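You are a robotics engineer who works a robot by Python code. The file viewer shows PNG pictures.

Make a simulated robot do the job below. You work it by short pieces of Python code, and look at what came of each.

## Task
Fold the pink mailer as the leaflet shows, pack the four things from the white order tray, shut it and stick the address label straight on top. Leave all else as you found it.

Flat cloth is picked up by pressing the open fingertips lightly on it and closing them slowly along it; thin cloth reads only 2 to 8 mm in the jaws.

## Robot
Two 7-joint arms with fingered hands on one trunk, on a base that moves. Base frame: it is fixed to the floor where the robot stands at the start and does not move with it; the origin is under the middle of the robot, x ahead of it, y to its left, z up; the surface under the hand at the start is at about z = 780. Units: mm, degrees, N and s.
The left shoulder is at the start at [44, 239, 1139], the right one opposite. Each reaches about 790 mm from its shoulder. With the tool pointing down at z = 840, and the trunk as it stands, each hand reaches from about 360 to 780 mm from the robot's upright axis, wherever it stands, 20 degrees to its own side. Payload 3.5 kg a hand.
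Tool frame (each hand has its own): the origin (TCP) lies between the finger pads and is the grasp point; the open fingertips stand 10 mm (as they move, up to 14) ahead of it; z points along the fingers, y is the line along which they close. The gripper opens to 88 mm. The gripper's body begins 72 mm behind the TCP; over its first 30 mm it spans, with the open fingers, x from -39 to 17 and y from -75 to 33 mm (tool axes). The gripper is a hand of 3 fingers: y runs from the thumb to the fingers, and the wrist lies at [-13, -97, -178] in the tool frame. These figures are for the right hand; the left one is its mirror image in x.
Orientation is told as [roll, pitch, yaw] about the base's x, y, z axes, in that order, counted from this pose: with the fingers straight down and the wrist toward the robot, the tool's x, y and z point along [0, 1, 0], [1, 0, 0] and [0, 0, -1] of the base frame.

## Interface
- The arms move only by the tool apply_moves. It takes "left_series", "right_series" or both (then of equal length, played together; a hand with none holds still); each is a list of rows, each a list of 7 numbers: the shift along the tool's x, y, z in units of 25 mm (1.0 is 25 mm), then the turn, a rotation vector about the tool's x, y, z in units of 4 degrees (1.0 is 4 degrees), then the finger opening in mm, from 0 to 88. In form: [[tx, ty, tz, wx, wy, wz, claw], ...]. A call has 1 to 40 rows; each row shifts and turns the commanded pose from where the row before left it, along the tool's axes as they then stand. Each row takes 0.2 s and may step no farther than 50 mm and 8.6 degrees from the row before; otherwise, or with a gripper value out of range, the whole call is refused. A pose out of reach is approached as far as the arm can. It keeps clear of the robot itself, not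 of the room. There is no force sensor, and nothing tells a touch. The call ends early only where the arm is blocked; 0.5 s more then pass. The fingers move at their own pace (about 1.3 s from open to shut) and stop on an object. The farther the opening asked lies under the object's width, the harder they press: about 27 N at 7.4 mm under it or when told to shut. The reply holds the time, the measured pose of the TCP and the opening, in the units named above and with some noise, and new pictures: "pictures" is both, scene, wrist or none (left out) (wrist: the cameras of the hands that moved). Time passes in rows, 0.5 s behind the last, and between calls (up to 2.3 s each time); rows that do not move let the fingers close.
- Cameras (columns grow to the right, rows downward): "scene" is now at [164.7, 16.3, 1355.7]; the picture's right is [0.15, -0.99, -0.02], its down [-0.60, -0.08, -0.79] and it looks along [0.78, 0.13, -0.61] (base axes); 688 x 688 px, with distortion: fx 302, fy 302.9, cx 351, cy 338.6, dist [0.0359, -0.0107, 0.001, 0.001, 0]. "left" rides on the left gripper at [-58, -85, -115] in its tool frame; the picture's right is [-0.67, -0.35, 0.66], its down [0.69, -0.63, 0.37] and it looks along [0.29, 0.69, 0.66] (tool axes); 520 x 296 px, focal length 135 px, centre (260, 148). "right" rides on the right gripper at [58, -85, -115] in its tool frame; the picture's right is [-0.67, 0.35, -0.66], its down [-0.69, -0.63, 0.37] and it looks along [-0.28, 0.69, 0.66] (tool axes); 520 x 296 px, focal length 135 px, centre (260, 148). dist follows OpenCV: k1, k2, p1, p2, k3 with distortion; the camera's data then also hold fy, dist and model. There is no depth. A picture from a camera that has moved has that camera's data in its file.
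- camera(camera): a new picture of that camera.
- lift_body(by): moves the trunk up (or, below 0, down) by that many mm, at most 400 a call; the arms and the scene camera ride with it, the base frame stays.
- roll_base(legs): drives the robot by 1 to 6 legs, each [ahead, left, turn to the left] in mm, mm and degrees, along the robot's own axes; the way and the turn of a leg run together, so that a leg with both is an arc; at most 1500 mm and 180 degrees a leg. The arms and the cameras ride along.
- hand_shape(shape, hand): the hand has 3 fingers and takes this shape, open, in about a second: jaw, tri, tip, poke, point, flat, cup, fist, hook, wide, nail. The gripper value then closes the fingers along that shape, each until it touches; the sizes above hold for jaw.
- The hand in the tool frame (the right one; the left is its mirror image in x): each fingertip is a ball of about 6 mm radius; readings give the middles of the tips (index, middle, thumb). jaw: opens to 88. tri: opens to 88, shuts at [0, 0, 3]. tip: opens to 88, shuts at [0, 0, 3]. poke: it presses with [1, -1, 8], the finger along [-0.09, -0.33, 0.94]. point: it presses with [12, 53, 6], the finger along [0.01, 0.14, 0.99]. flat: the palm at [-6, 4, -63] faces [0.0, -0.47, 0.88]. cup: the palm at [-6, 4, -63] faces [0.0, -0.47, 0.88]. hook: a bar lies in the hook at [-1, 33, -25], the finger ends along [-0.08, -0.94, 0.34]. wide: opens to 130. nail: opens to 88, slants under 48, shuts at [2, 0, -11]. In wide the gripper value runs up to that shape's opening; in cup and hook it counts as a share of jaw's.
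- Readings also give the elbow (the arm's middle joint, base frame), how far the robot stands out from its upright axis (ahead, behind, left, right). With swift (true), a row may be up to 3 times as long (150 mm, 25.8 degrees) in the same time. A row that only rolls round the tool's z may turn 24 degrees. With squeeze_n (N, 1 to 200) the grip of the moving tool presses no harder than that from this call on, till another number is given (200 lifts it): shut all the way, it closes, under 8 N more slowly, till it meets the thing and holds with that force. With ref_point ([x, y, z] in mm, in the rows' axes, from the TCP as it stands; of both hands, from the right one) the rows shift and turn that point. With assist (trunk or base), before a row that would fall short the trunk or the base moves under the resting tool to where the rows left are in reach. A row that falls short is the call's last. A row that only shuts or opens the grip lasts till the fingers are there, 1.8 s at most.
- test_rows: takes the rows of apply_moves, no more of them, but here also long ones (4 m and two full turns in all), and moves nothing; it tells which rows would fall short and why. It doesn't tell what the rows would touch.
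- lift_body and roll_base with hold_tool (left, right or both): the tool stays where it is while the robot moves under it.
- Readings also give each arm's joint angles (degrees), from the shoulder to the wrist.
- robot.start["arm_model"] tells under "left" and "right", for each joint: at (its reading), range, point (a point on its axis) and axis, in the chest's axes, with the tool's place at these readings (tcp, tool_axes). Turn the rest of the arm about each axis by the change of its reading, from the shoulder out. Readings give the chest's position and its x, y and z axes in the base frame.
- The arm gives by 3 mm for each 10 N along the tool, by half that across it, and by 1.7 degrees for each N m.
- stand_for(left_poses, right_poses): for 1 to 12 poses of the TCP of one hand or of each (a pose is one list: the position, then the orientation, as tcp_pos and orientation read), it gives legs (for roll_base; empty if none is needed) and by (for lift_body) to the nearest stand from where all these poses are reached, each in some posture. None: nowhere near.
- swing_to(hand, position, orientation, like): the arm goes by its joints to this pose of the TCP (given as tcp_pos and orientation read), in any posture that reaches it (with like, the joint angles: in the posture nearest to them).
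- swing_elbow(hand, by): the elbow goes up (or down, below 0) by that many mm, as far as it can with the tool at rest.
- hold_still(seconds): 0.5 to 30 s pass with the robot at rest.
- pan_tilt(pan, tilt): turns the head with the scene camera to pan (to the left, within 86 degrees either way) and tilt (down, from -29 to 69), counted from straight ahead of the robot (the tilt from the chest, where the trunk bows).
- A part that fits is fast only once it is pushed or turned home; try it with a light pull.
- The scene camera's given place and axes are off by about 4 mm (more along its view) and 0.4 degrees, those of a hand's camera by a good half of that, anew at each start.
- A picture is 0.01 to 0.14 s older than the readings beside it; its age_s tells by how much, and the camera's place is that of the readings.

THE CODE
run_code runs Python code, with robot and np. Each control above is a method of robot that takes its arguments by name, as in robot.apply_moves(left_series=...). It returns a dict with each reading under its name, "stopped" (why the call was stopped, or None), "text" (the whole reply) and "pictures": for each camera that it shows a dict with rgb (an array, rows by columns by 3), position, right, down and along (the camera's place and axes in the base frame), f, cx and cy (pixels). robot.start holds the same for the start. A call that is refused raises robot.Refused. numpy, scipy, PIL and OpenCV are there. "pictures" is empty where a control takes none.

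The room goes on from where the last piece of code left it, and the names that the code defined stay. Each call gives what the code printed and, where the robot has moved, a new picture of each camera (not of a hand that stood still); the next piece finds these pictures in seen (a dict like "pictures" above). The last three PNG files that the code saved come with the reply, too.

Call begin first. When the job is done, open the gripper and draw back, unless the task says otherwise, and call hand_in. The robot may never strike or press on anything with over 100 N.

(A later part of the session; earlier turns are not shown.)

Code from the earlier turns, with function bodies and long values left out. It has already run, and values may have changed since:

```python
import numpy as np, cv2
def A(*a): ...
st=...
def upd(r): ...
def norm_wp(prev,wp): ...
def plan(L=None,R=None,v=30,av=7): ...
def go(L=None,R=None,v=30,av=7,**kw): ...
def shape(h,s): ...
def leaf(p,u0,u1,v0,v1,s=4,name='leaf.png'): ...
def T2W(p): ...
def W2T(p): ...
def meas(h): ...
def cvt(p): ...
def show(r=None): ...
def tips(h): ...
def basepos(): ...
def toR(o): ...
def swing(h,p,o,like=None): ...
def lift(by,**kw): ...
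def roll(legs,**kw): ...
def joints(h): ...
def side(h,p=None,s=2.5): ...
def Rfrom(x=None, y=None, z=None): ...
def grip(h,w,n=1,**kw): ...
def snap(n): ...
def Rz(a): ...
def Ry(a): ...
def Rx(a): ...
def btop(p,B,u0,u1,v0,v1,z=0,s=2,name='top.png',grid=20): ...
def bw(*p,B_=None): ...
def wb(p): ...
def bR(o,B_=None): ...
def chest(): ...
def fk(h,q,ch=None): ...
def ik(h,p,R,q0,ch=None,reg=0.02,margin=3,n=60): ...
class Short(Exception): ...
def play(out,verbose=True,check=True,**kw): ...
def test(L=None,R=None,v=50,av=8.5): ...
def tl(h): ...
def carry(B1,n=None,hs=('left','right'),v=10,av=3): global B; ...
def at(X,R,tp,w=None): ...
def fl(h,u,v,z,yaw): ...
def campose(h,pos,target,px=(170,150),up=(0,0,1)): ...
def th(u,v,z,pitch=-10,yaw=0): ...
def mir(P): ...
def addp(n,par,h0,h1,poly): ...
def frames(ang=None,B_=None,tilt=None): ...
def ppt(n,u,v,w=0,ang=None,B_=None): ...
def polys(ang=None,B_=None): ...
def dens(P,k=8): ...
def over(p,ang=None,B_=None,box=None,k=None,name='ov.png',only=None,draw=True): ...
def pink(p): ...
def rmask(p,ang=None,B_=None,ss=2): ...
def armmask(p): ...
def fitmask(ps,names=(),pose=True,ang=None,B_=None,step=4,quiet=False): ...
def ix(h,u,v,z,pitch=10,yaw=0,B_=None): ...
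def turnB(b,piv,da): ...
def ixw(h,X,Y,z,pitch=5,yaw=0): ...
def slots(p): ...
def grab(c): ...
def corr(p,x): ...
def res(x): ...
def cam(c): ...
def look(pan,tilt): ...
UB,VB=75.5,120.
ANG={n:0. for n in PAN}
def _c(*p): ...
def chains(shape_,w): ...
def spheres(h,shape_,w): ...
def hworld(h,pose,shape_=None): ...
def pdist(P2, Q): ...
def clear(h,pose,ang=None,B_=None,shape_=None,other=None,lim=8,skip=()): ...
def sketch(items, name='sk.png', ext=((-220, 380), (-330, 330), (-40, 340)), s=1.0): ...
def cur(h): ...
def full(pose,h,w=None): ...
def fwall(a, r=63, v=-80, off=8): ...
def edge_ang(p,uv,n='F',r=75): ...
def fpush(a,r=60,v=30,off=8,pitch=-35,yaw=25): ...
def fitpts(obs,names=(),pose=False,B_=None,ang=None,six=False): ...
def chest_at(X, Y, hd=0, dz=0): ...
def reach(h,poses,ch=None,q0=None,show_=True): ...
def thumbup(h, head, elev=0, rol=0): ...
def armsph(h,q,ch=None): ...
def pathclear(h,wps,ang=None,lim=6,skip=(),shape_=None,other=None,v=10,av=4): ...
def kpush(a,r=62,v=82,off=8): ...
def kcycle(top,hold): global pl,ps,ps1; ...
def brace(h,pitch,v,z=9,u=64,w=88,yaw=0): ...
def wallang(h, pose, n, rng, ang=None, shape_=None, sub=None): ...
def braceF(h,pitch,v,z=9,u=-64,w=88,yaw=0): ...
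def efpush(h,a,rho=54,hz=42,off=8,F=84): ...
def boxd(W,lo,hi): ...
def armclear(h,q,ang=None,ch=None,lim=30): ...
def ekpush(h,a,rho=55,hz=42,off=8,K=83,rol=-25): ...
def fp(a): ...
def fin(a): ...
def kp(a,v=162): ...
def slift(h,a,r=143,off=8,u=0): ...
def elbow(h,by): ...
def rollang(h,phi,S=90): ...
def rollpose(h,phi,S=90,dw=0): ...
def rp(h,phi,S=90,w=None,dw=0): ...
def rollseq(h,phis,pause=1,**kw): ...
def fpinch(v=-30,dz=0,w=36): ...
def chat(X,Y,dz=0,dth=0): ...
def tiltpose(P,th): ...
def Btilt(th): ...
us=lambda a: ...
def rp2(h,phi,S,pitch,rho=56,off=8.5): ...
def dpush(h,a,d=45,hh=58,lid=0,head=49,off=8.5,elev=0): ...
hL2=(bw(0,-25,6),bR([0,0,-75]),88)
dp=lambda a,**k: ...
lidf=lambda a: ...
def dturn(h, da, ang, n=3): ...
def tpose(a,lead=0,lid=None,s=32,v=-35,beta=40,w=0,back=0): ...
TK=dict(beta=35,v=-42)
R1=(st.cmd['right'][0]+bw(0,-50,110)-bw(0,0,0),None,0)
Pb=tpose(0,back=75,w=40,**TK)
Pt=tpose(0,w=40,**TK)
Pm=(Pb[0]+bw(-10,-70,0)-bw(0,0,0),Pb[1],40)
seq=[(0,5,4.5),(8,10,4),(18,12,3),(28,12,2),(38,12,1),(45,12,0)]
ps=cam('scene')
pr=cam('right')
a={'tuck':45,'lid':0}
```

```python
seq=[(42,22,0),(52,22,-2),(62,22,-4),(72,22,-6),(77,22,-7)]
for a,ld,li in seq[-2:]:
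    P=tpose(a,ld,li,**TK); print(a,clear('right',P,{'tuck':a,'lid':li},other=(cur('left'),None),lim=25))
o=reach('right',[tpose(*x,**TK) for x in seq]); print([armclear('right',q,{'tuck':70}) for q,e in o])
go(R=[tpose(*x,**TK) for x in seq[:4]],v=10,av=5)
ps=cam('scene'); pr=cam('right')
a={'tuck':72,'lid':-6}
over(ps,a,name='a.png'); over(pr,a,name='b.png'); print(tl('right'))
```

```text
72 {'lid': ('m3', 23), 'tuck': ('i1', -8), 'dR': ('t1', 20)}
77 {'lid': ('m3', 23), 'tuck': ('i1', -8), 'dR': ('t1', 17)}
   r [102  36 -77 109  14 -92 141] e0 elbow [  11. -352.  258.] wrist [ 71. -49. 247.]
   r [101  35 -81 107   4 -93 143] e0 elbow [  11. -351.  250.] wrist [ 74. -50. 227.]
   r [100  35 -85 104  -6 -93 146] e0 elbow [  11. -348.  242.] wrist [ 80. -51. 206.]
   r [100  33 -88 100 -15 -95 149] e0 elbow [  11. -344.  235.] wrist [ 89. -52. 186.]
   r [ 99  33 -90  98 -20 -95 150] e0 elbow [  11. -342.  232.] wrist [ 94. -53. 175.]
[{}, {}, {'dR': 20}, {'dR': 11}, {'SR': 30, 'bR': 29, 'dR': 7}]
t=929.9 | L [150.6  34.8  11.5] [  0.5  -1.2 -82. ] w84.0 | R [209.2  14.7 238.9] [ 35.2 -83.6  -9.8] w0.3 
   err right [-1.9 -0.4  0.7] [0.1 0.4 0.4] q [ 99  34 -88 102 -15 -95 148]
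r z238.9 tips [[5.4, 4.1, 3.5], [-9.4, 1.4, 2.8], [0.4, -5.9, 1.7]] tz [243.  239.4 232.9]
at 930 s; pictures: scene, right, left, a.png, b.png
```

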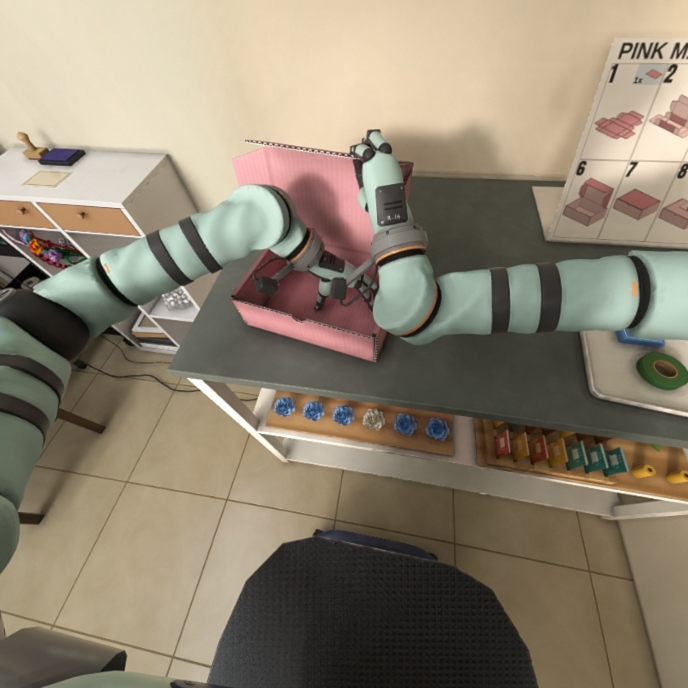

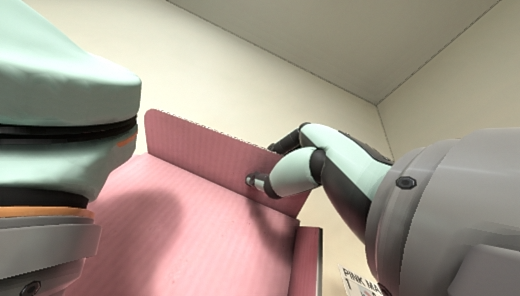

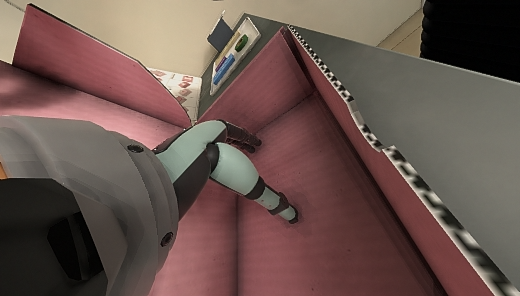

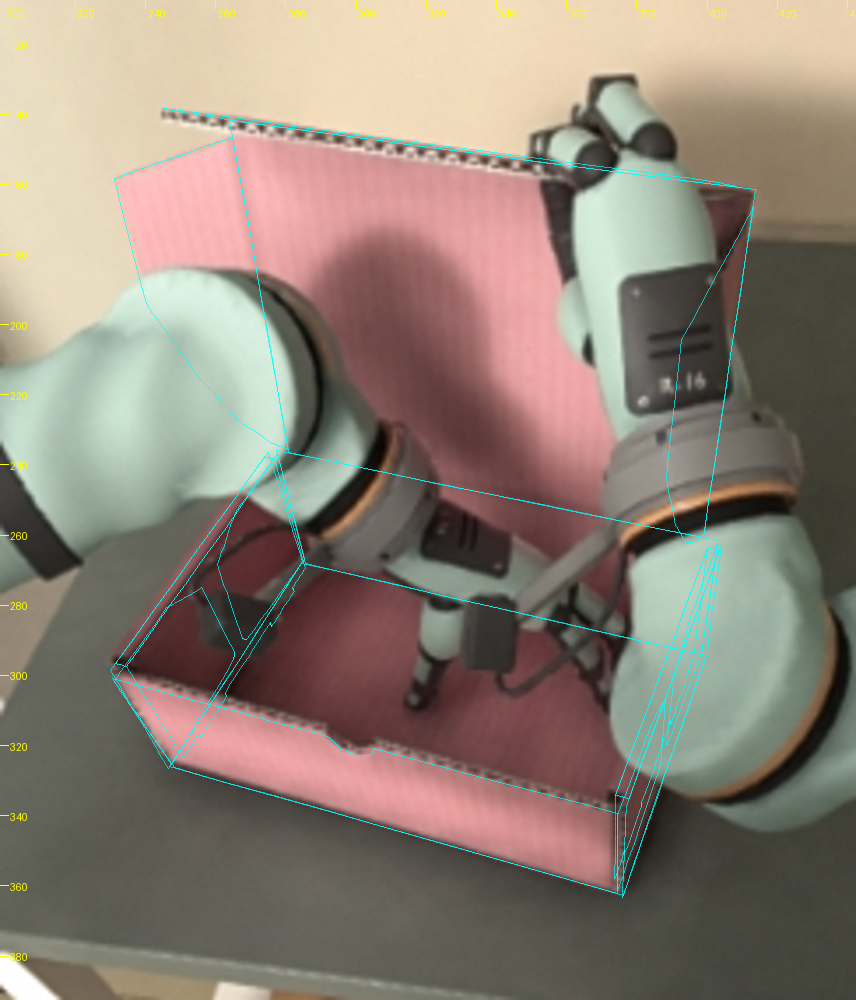

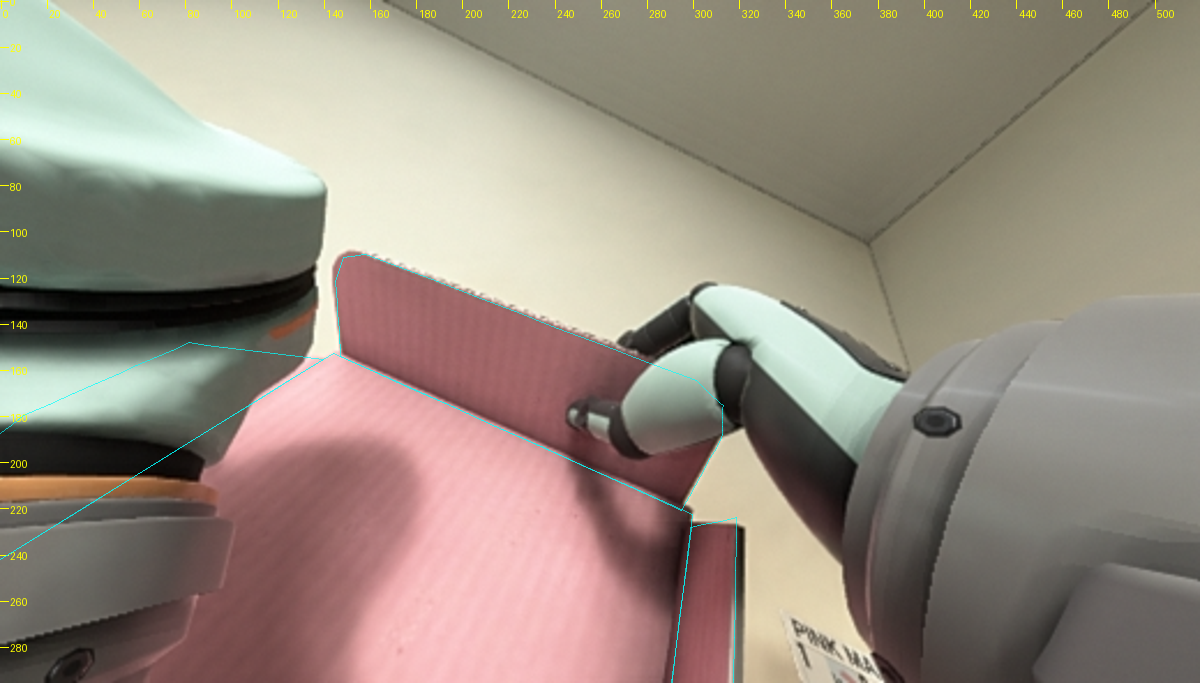

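```python
seq=[(78,22,-8),(83,22,-10),(87,21,-12)]
for a,ld,li in seq:
    P=tpose(a,ld,li,**TK); print(a,clear('right',P,{'tuck':a,'lid':li},other=(cur('left'),None),lim=25))
o=reach('right',[tpose(*x,**TK) for x in seq]); print([armclear('right',q,{'tuck':x[0],'lid':x[2]}) for (q,e),x in zip(o,seq)])
go(R=[tpose(*x,**TK) for x in seq],v=10,av=4)
upd(robot.hold_still(seconds=2.5))
ps=cam('scene')
over(ps,{'tuck':87,'lid':-12},name='a.png')
go(R=[tpose(*x,**TK) for x in [(80,18,-9),(72,10,-5),(64,4,-1),(60,0,1)]],v=12,av=6,verbose=False)
grip('right',40)
P=tpose(60,0,1,back=75,w=40,**TK)
go(R=[P],v=20)
ps=cam('scene'); pr=cam('right')
a={'tuck':60,'lid':1}
over(ps,a,name='c.png'); over(pr,a,name='b.png');
```

```text
78 {'lid': ('m3', 23), 'tuck': ('i1', -8), 'dR': ('t1', 16)}
83 {'lid': ('m3', 23), 'tuck': ('i1', -8), 'dR': ('t1', 14)}
87 {'lid': ('m3', 23), 'tuck': ('i1', -7), 'SR': ('wrist', 22), 'bR': ('wrist', 22), 'dR': ('wrist', 13), 'hand': ('cam', 'wrist', 40)}
   r [ 99  33 -90  98 -20 -95 150] e0 elbow [  12. -342.  231.] wrist [ 97. -54. 175.]
   r [ 99  32 -91  95 -23 -95 152] e0 elbow [  12. -339.  229.] wrist [104. -55. 167.]
   r [ 99  32 -92  93 -25 -95 153] e0 elbow [  12. -338.  227.] wrist [110. -56. 163.]
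[{'SR': 29, 'bR': 29, 'dR': 21}, {'F': 29, 'eFR': 24, 'SR': 20, 'bR': 20, 'IR': 25, 'dR': 15}, {'F': 29, 'eFR': 20, 'SR': 16, 'bR': 16, 'IR': 21, 'dR': 12}]
t=931.0 | L [150.6  34.9  11.1] [  0.5  -1.2 -82. ] w83.6 | R [223.4  11.9 229.9] [-148.7  -88.3  173.7] w0.3 
   err right [-0.4 -0.9  0. ] [ 0.2  0.3 -0.1] q [ 99  32 -92  95 -24 -96 153]
t=941.1 | L [150.4  34.6  12. ] [  0.4  -1.4 -82.2] w75.9 | R [135.2 -17.8 277.6] [ 35.4 -57.1 -10.6] w39.4 
   err right [-1.9 -2.2  0.4] [ 0.2 -0.2 -0.2] q [  98   41  -67  127   27 -108  139]
at 942 s; pictures: scene, right, left, a.png, c.png, b.png
```

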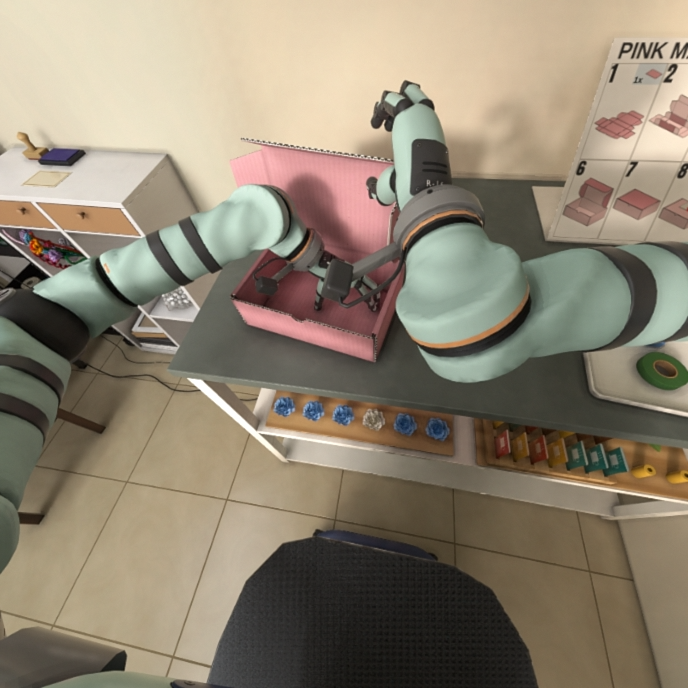

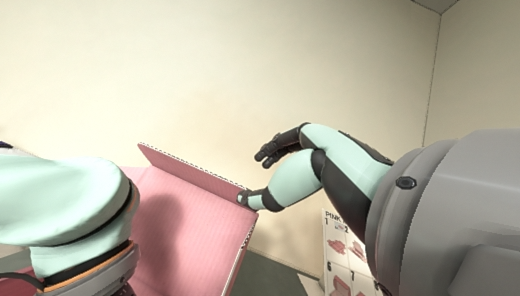

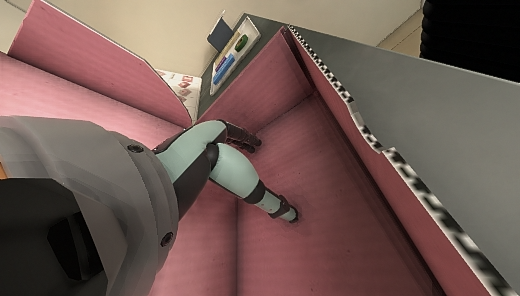

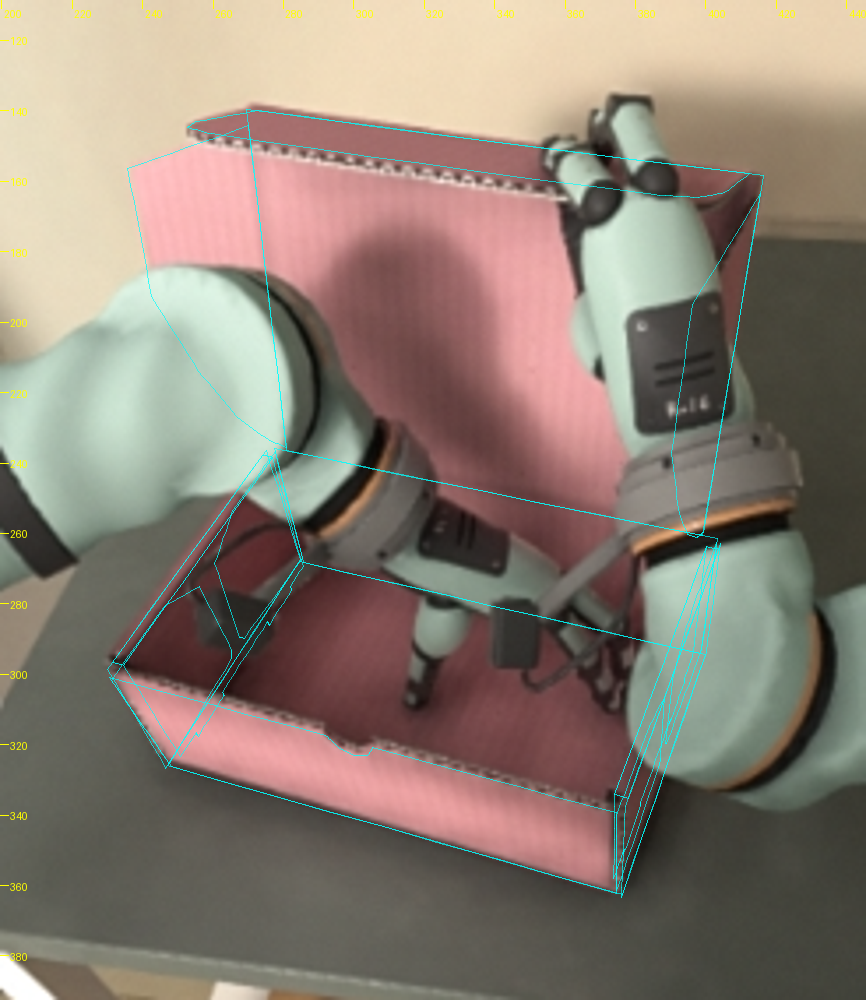

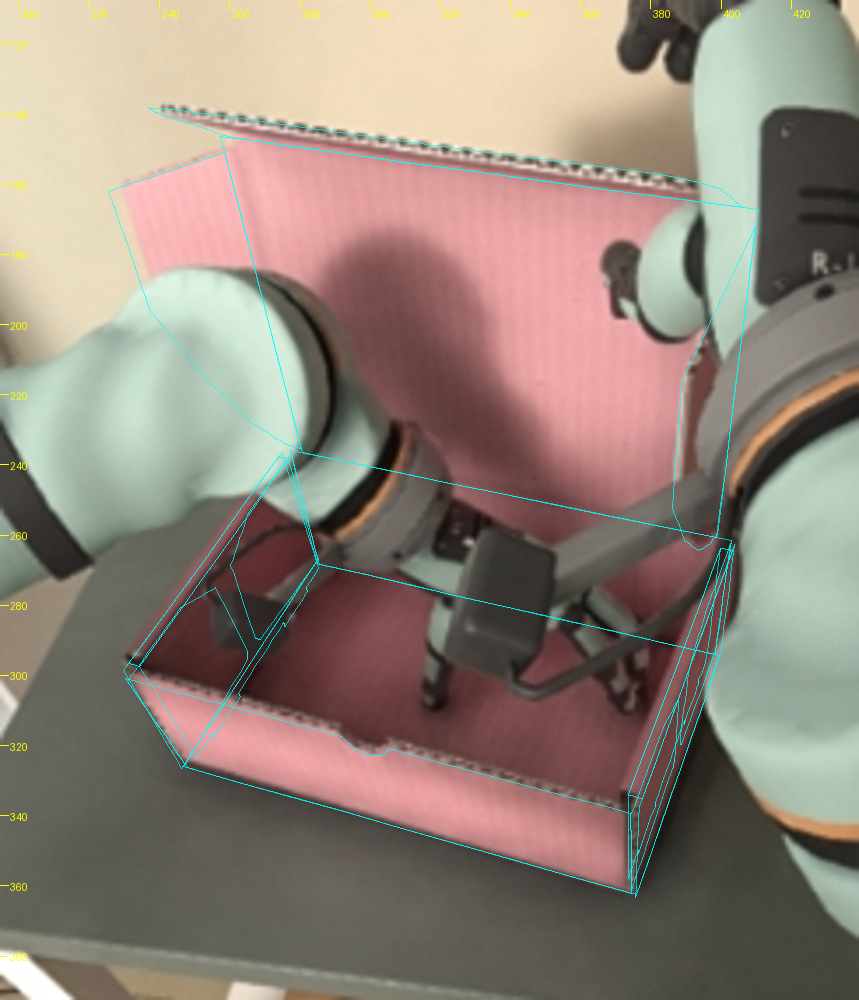

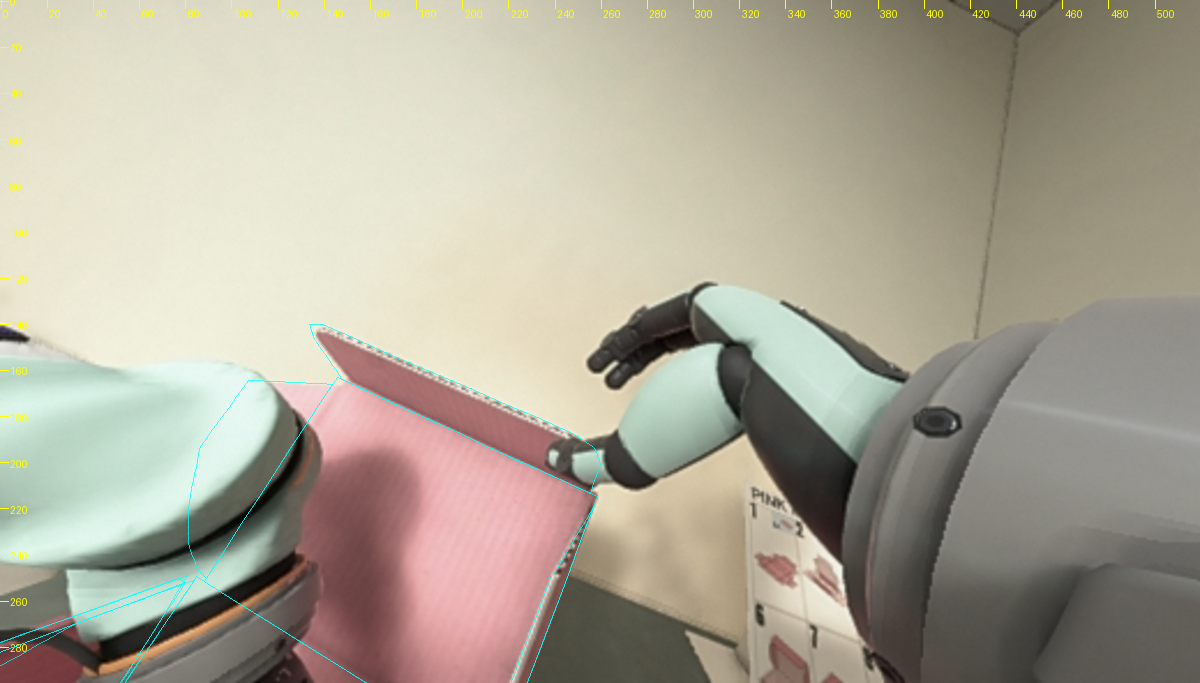

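```python
obs=[(ps,(260,144.5),'lid',(298,110.5)),(ps,(230,160),'dL',(269,176)),(ps,(247,325.5),'base',(-UB,VB)),(ps,(375.5,362),'base',(-UB,-VB)),(pr,(258,213),'lid',(298,-110.5)),(pr,(146,162),'lid',(298,110.5)),(pr,(141,143),'tuck',(369,85)),(ps,(244,138.5),'tuck',(369,85))]
a2,B2=fitpts(obs,('lid','tuck'),ang={'tuck':64,'lid':-2},pose=True)
ANG.update(lid=a2['lid'],tuck=a2['tuck']); B=B2.copy()
def dl(a,lid=None,off=None,d0=56,hh=68,h='left'):
    lid=ANG['lid']+np.interp(a,[0,15,45,85,120],[0,9,9,3,0]) if lid is None else lid
    off=np.interp(a,[0,15,120],[8.5,4,4]) if off is None else off
    return dpush(h,a,d=d0-0.1*a,hh=hh,lid=lid,head=np.interp(a,[0,60],[58,50]),elev=-15,off=off)
hR2=(bw(0,25,4.5),bR([0,0,75]),88)
print(clear('right',hR2,shape_='jaw',lim=30),clear('right',(hR2[0]+A(0,0,100),hR2[1],88),shape_='jaw',lim=30))
for a in (0,60,122): print(a,clear('left',dl(a),{'dL':a},shape_='point',other=(hR2,'jaw'),lim=15))
Pp=dl(0,off=14); Pq=(Pp[0]+bw(0,55,0)-bw(0,0,0),Pp[1],0)
for X,Y in ((-410,-70),(-400,60)):
    ch=chat(X,Y); print(X,Y)
    o=reach('left',[(hL2[0]+A(0,0,100),hL2[1]),(bw(-30,260,160),bR([0,-10,-70])),Pq,Pp,dl(60),dl(122)],ch); print([armclear('left',q,ch=ch) for q,e in o])
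    o=reach('right',[(hR2[0]+A(0,0,100),hR2[1]),hR2],ch); print([armclear('right',q,ch=ch) for q,e in o])
```

```text
fit B [144.8  71.7 -10.1] {'lid': -1.4, 'tuck': 65.0} res [-0.3 -0.4 -2.5  0.  -0.2 -0.3  0.1 -0.1  0.3  0.9  2.7  1.6 -0.8 -1.5  0.7  0.1]
{'base': ('m3', -6), 'F': ('cam', 29), 'dR': ('wrist', 10), 'table': ('m3', -4)} {'tuck': ('wrist', 8)}
0 {'dL': ('i3', 0)}
60 {'dL': ('i3', -6)}
122 {'dL': ('i3', -4)}
-410 -70
   l [ 83  58 -50  96 126 -83  -6] e0 elbow [-41. 339. 225.] wrist [152.  98. 240.]
   l [  66   74  -19   61  161 -123  -28] e0 elbow [-118.  414.  229.] wrist [158. 420. 281.]
   l [  82   52  -14    8  161 -127   38] e0 elbow [-32. 325. 222.] wrist [217. 437. 165.]
   l [  85   47  -13    5  159 -129   39] e26 elbow [-17. 300. 225.] wrist [237. 393. 160.]
   l [  83   47   -4    5  160 -140   46] e97 elbow [-21. 305. 215.] wrist [225. 397. 142.]
   l [  86   42   -4    5  155 -136   45] e112 elbow [ -8. 278. 216.] wrist [248. 345. 143.]
[{'tuck': -6}, {}, {}, {}, {}, {}]
   r [122  22 -94  72 117 -47  22] e0 elbow [   4. -254.  336.] wrist [134.  33. 238.]
   r [114  17 -99  70 107 -37  22] e0 elbow [  10. -243.  281.] wrist [134.  33. 138.]
[{'tuck': 1}, {'dR': 0}]
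-400 60
   l [ 92  41 -56  91 115 -79   6] e0 elbow [ 14. 378. 226.] wrist [152.  98. 240.]
   l [ 70  78 -34  87 153 -92 -27] e0 elbow [-112.  548.  246.] wrist [158. 420. 281.]
   l [ 61  61 -30  67 161 -76  36] e0 elbow [-85. 512. 164.] wrist [217. 437. 165.]
   l [ 61  60 -32  77 154 -65  38] e0 elbow [-85. 509. 158.] wrist [207. 383. 165.]
   l [ 47  73 -30 106 141 -36  42] e0 elbow [-148.  558.  174.] wrist [118. 356. 166.]
   l [ 57  71 -41 109 130 -28  50] e0 elbow [-120.  544.  183.] wrist [119. 307. 170.]
[{'tuck': -6}, {}, {}, {}, {}, {}]
   r [ 125   45 -103   96  117  -37   17] e0 elbow [  -2. -240.  375.] wrist [134.  33. 238.]
   r [ 118   39 -111   94  101  -24   22] e0 elbow [  15. -221.  329.] wrist [134.  33. 138.]
[{'tuck': 1}, {'dR': 1}]
at 942 s; pictures: none, as the robot has not moved
```

```python
R1=(st.cmd['right'][0]+bw(-30,-50,0)-bw(0,0,0),None,88)
R2=(bw(-70,-190,150),bR([0,0,60]),88)
print(pathclear('right',[R1,R2],lim=20))
L1=(st.cmd['left'][0]+bw(-5,0,35)-bw(0,0,0),None,88)
L2=(st.cmd['left'][0]+bw(-30,0,95)-bw(0,0,0),None,88)
L3=(bw(-50,170,125),bR([0,-10,-65]),88)
print(pathclear('left',[L1,L2,L3],lim=20,skip=('base',),other=(R2,'jaw')))
o=reach('right',[R1,R2]); o=reach('left',[L1,L2,L3]); print([armclear('left',q) for q,e in o])
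```

```text
{}
{'table': ('0/33', ('m3', 4)), 'dR': ('10/33', ('m1', 20))}
Traceback (most recent call last):
  File "code145", line 8, in <module>
    o=reach('right',[R1,R2]); o=reach('left',[L1,L2,L3]); print([armclear('left',q) for q,e in o])
  File "code55", line 11, in reach
    for p_,R_,_ in interp(prev,nx,nsteps(prev,nx,40,10)): q,e=ik(h,p_,R_,q,ch,n=25)
                                  ~~~~~~^^^^^^^^^^^^^^^
ValueError: matmul: Input operand 1 does not have enough dimensions (has 0, gufunc core with signature (n?,k),(k,m?)->(n?,m?) requires 1)
at 942 s; pictures: none, as the robot has not moved
```

```python
go(R=[R1,R2],v=25,av=6)
go(L=[L1,L2,L3],v=20)
bp=basepos()
r=roll([[-400-bp[0],80-bp[1],-bp[2]]])
ps=look(-3,40); pl=cam('left'); pr=cam('right')
over(ps,name='a.png'); over(pl,name='b.png'); over(pr,name='c.png');
```

```text
t=948.4 | L [150.3  34.8  11.5] [  0.6  -1.2 -82.2] w78.2 | R [  40.7 -104.6  150.3] [ 0.2 -0.1 49.8] w87.9 
   err right [-2.  -1.5  0.3] [ 0.2  0.1 -0.1] q [111  65 -74 129  98 -68  66]
t=952.9 | L [127.  249.7 123.6] [  0.  -10.1 -74.8] w81.3 | R [  42.9 -104.   148.8] [ 0.1 -0.1 49.8] w87.9 
   err left [ 1.7  1.9 -1.4] [-0.1 -0.   0.3] q [ 56  87 -29  92 154 -84 -35]
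t=955.2 | L [136.  401.4 125.6] [  0.1  -9.8 -74.6] w81.3 | R [ 53.   48.6 149.9] [ 0.1  0.  49.9] w87.9 
base [-392.9   80.9    0.2]
at 958 s; pictures: scene, right, left, a.png, b.png, c.png
```

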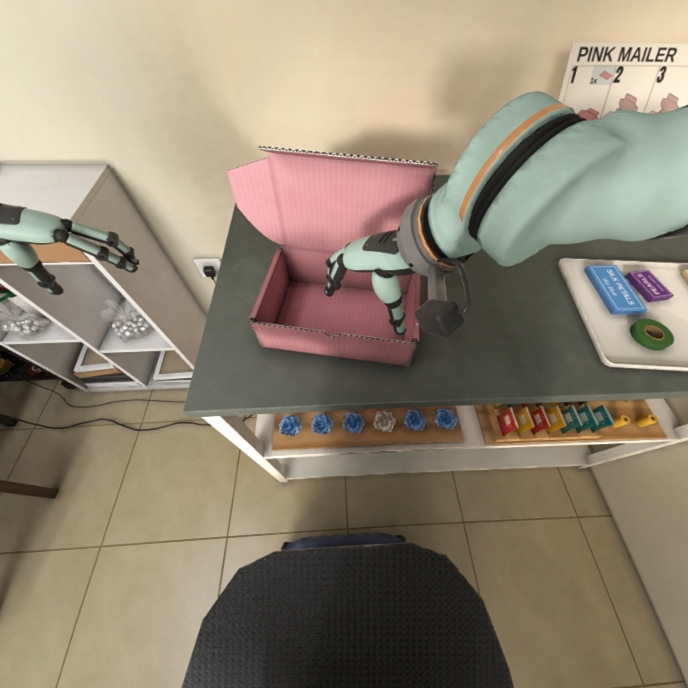

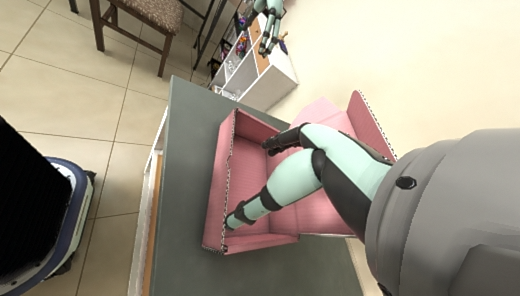

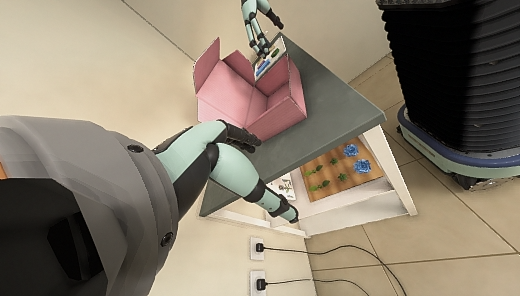

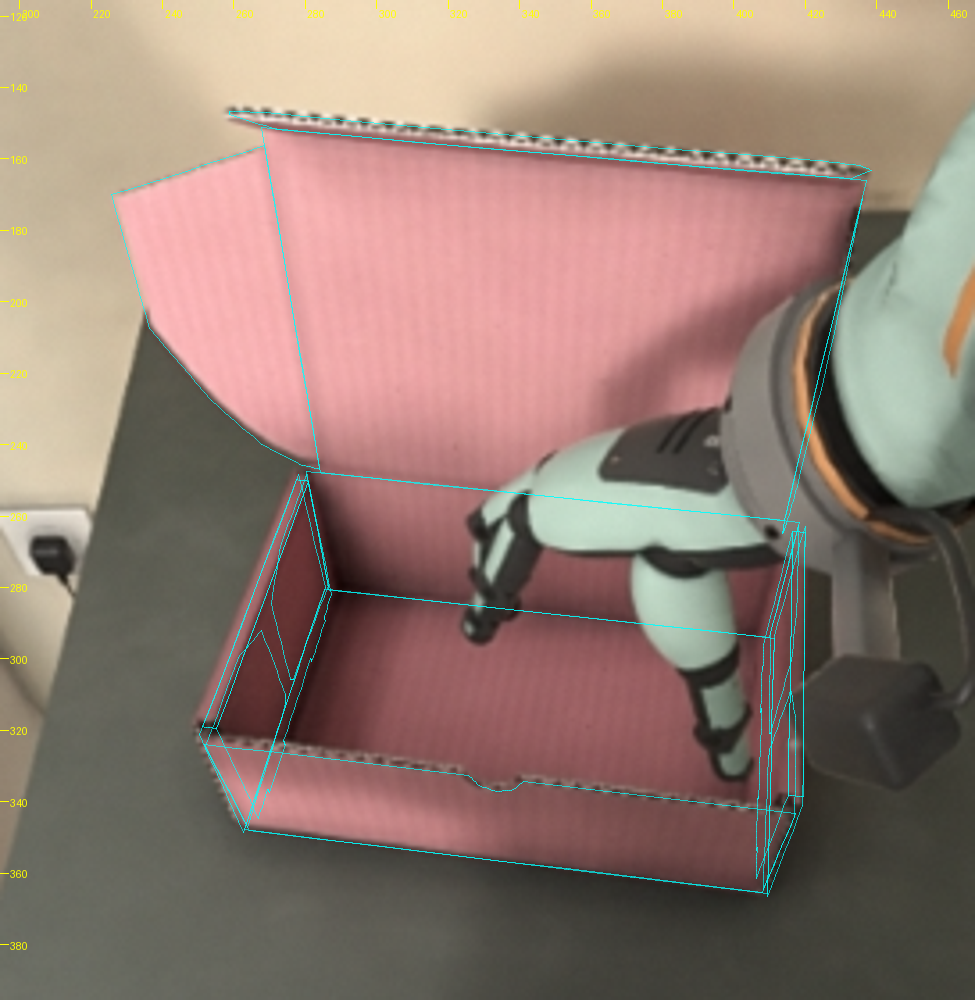

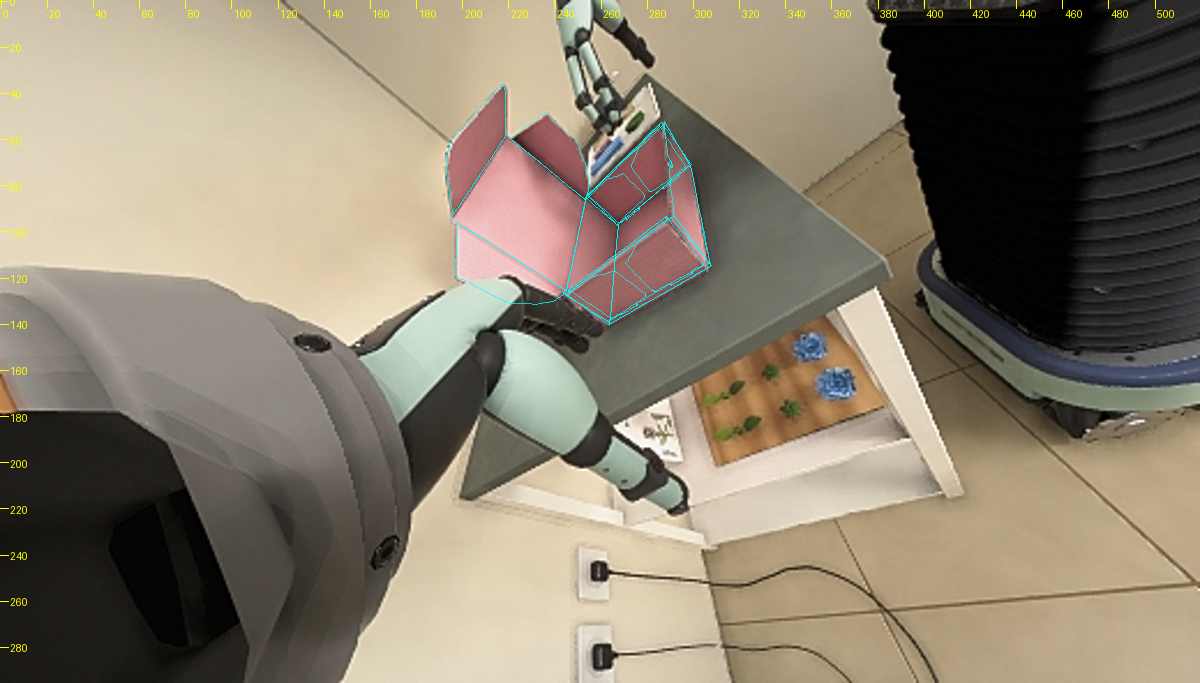

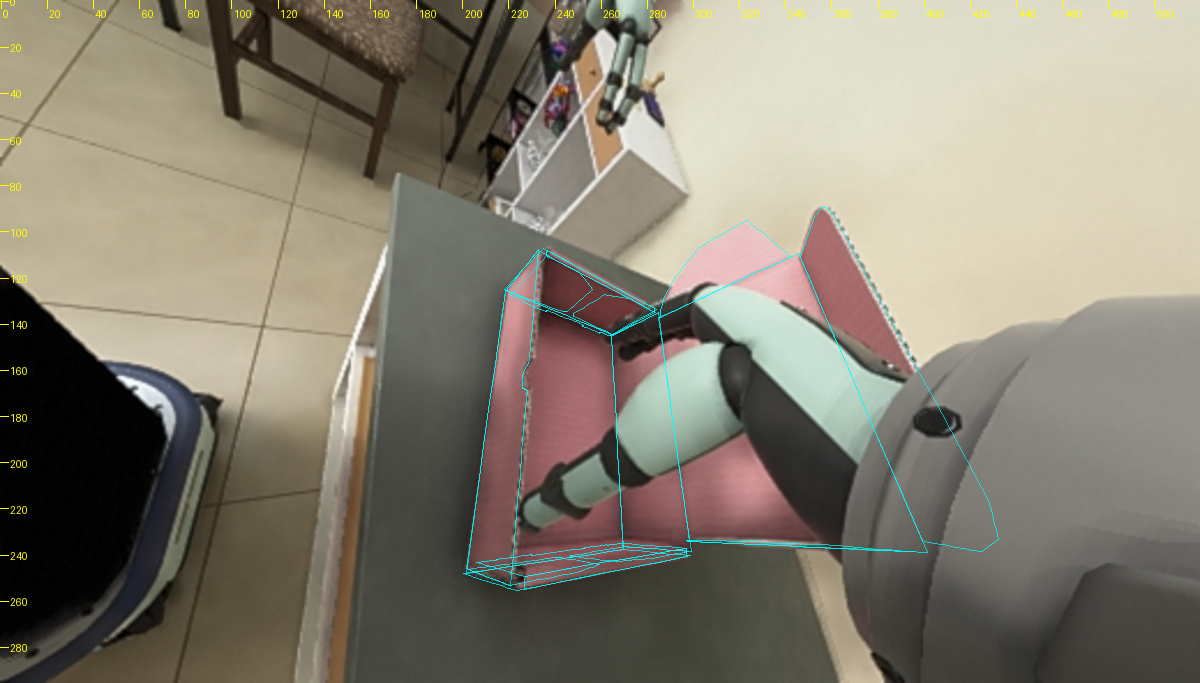

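```python
hR2=(bw(-3,30,4.5),bR([0,0,60]),88)
Ra=(hR2[0]+bw(-22,0,105)-bw(0,0,0),hR2[1],88); Rb=(hR2[0]+A(0,0,50),hR2[1],88); Rc=(hR2[0]+A(0,0,15),hR2[1],88)
print(pathclear('right',[Ra,Rb,hR2],lim=20,skip=('base',)))
o=reach('right',[Ra,Rb,hR2]); print([armclear('right',q) for q,e in o])
go(R=[Ra,Rb,Rc],v=20,verbose=False); go(R=[hR2],v=5)
shape('left','point'); st.w['left']=0
Pp=dl(0,off=14); Pq=(Pp[0]+bw(0,55,0)-bw(0,0,0),Pp[1],0)
print(pathclear('left',[Pq,Pp],lim=15))
o=reach('left',[Pq,Pp,dl(60),dl(122)]); print([armclear('left',q) for q,e in o])
go(L=[Pq],v=20,av=6)
```

```text
{'table': ('21/22', ('m3', -4))}
   r [107  49 -77 108  92 -66  58] e0 elbow [   7. -256.  303.] wrist [ 94.  49. 243.]
   r [101  46 -79 104  85 -61  54] e0 elbow [  11. -253.  266.] wrist [116.  45. 188.]
   r [ 95  44 -81 102  77 -57  54] e0 elbow [  11. -250.  234.] wrist [116.  45. 138.]
[{}, {}, {'dR': 26}]
t=965.5 | L [134.9 402.1 126.8] [  0.1  -9.9 -74.6] w81.3 | R [146.7 100.8  10.3] [-0.1 -0.7 50. ] w87.3 
   err right [-0.5 -1.   5.8] [ 0.5 -0.5  0. ] q [ 95  45 -79 104  77 -58  55]
{'dL': ('28/30', ('i3', 6))}
   l [ 63  62 -34  69 161 -71  34] e0 elbow [-83. 530. 168.] wrist [217. 437. 165.]
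   l [ 63  60 -37  78 154 -60  36] e0 elbow [-81. 526. 164.] wrist [207. 383. 165.]
   l [ 53  73 -38 107 140 -31  42] e0 elbow [-137.  574.  184.] wrist [118. 356. 166.]
   l [ 63  71 -49 110 129 -22  51] e0 elbow [-107.  558.  197.] wrist [119. 307. 170.]
[{}, {}, {}, {}]
t=971.3 | L [231.6 292.3 141.6] [-78.7   9.6 -18.3] w0.1 | R [147.7 100.3  12. ] [-0.2 -1.2 49.8] w82.2 
   err left [-1.1  1.2  1.1] [-0.2 -0.1 -0.1] q [ 58  55 -19  70 149 -78  44]
at 971 s; pictures: scene, right, left
```

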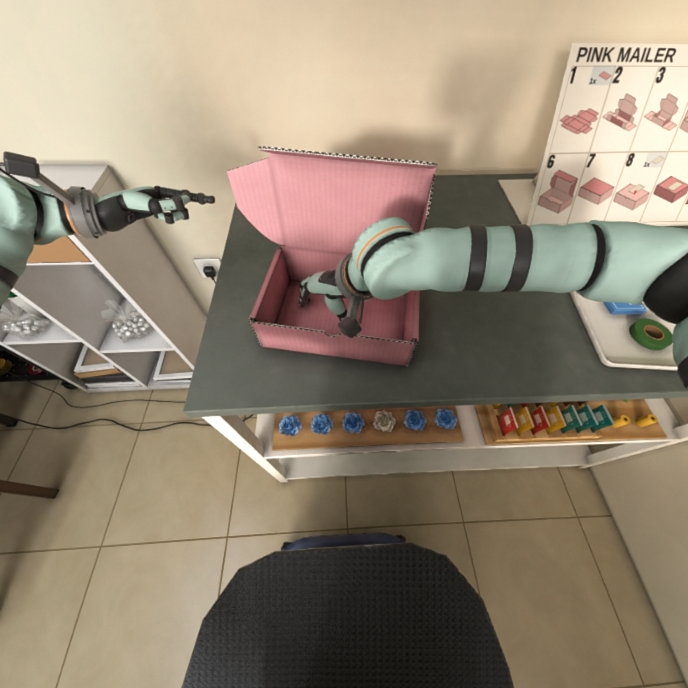

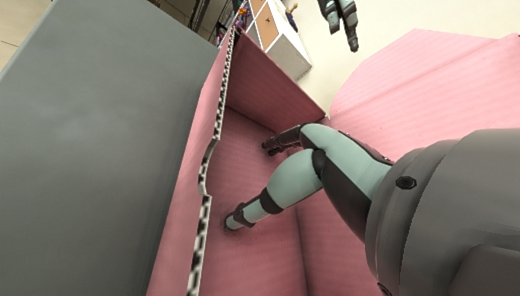

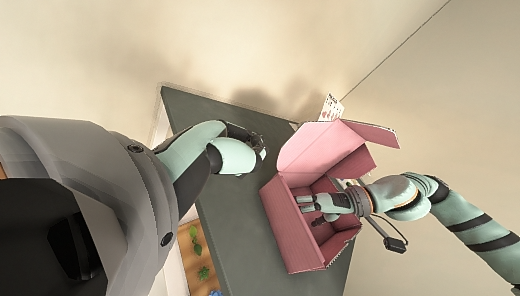

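```python
go(L=[Pp],v=12,verbose=False)
go(L=[dl(a) for a in (0,7,15,25,35,45)],v=6)
ps=cam('scene'); pr=cam('right'); pl=cam('left')
a={'dL':45,'lid':ANG['lid']+9}
over(ps,a,name='a.png'); over(pl,a,name='b.png'); over(pr,a,name='c.png'); print(tl('left'))
```

```text
t=976.2 | L [161.  225.6 140.8] [-78.8   9.9 -12.1] w0.0 | R [147.7 100.7  11.9] [-0.1 -1.2 49.8] w82.5 
   err left [-0.3  0.3  0.9] [-0.2  0.2  0.1] q [ 44  60 -18 103 128 -51  57]
l z140.8 tips [[-10.6, 52.2, 0.1], [8.6, -6.0, -48.0], [-15.6, 25.8, -21.8]] tz [142.  142.7 155.6]
at 976 s; pictures: scene, left, a.png, b.png, c.png
```

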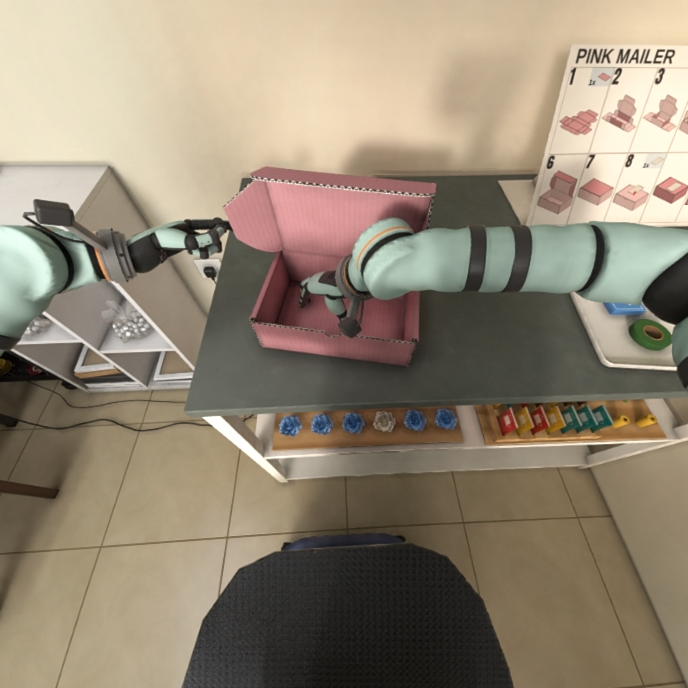

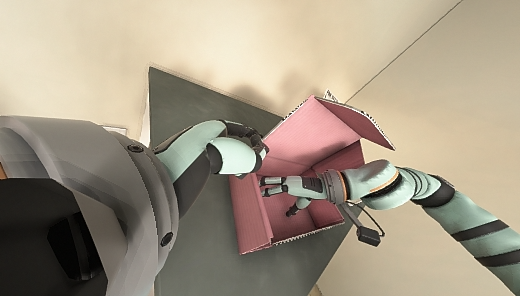

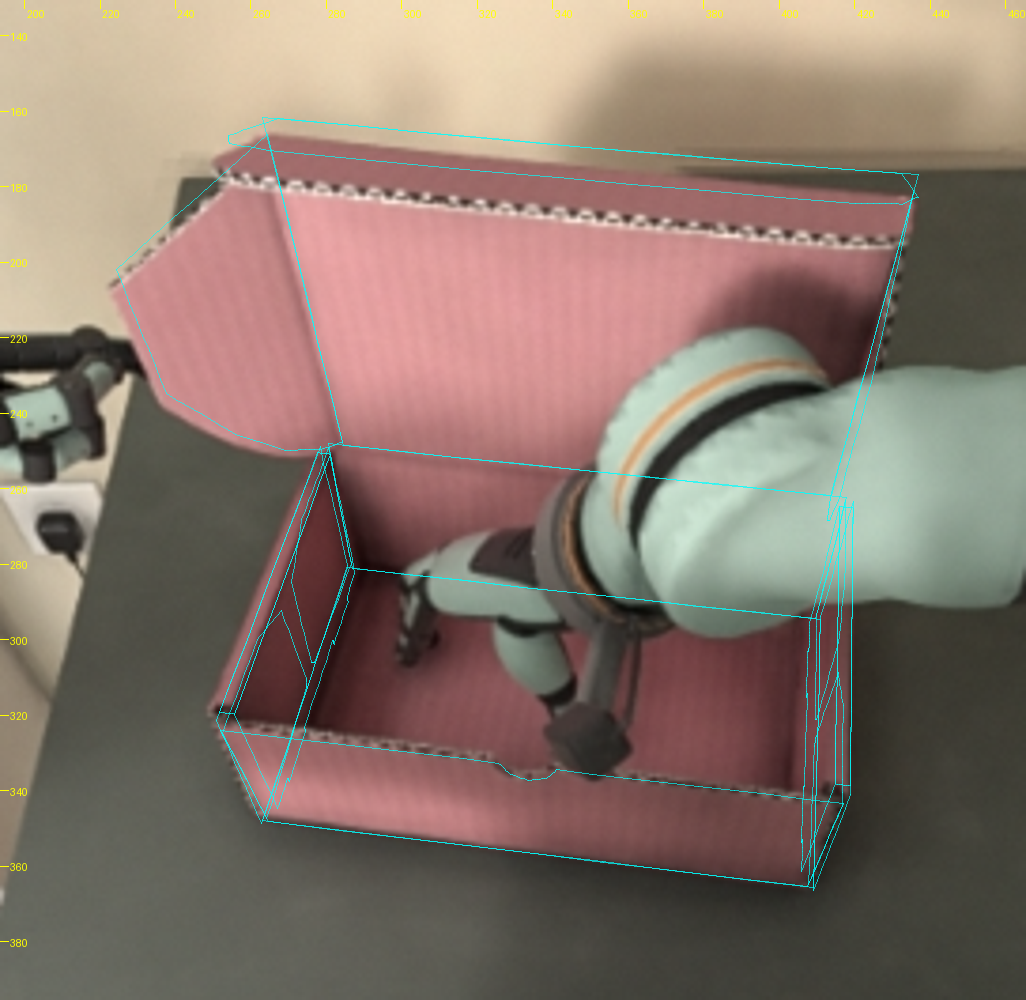

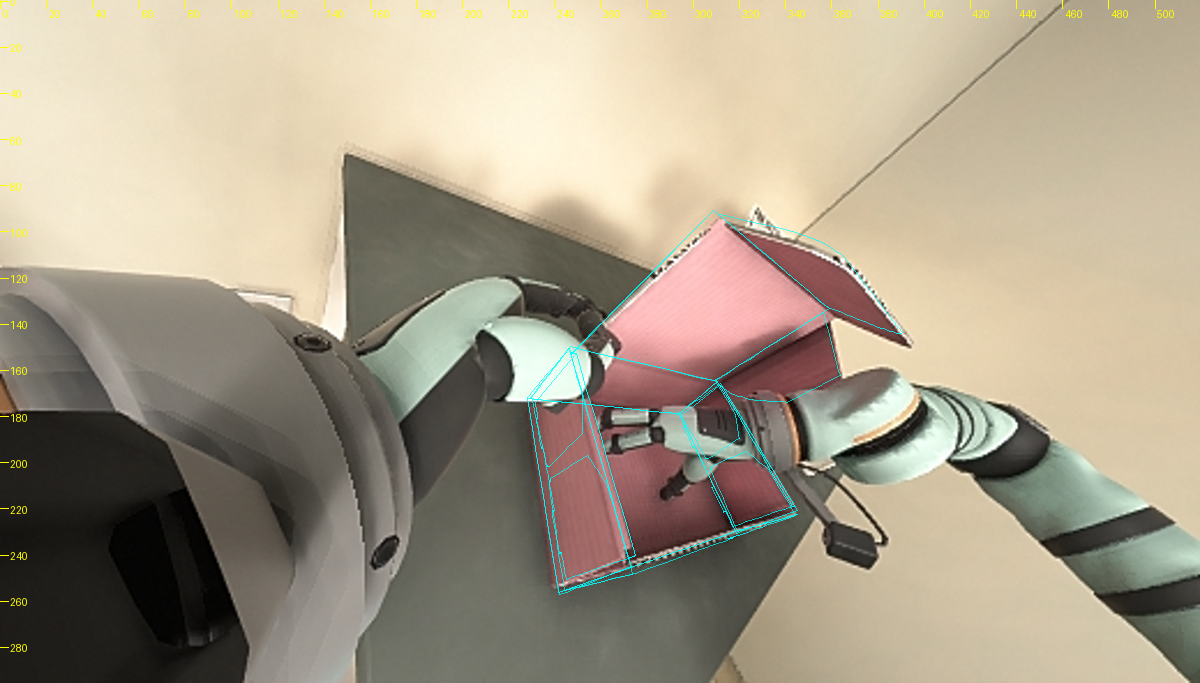

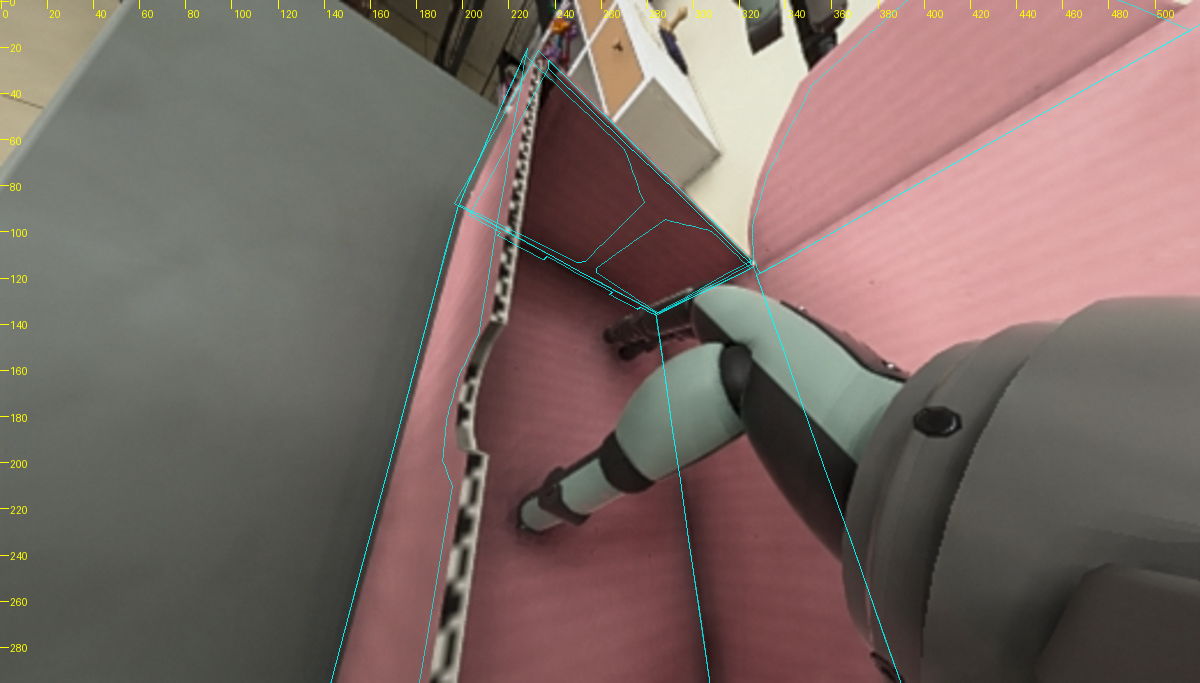

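```python
go(L=[dl(a,lid=np.interp(a,[45,85,120],[9,4,0])) for a in (55,65,75,85,95,105,113,120)],v=7)
ps=cam('scene'); pr=cam('right'); pl=cam('left')
a={'dL':120,'lid':0}
over(ps,a,name='a.png'); over(pl,a,name='b.png'); over(pr,a,name='c.png'); print(tl('left'))
```

```text
t=979.4 | L [152.6 167.5 145.4] [-79.    9.7 -10.3] w80.6 | R [147.6 100.6  11.5] [-0.1 -1.1 49.8] w80.8 
   err left [-0.6  1.4  0.6] [-0.4  0.  -0.2] q [ 49  59 -26 110 111 -40  70]
l z145.4 tips [[-12.7, 51.9, 0.4], [8.6, -6.0, -48.0], [-15.6, 25.8, -21.8]] tz [148.9 147.1 160.2]
at 981 s; pictures: scene, left, a.png, b.png, c.png
```

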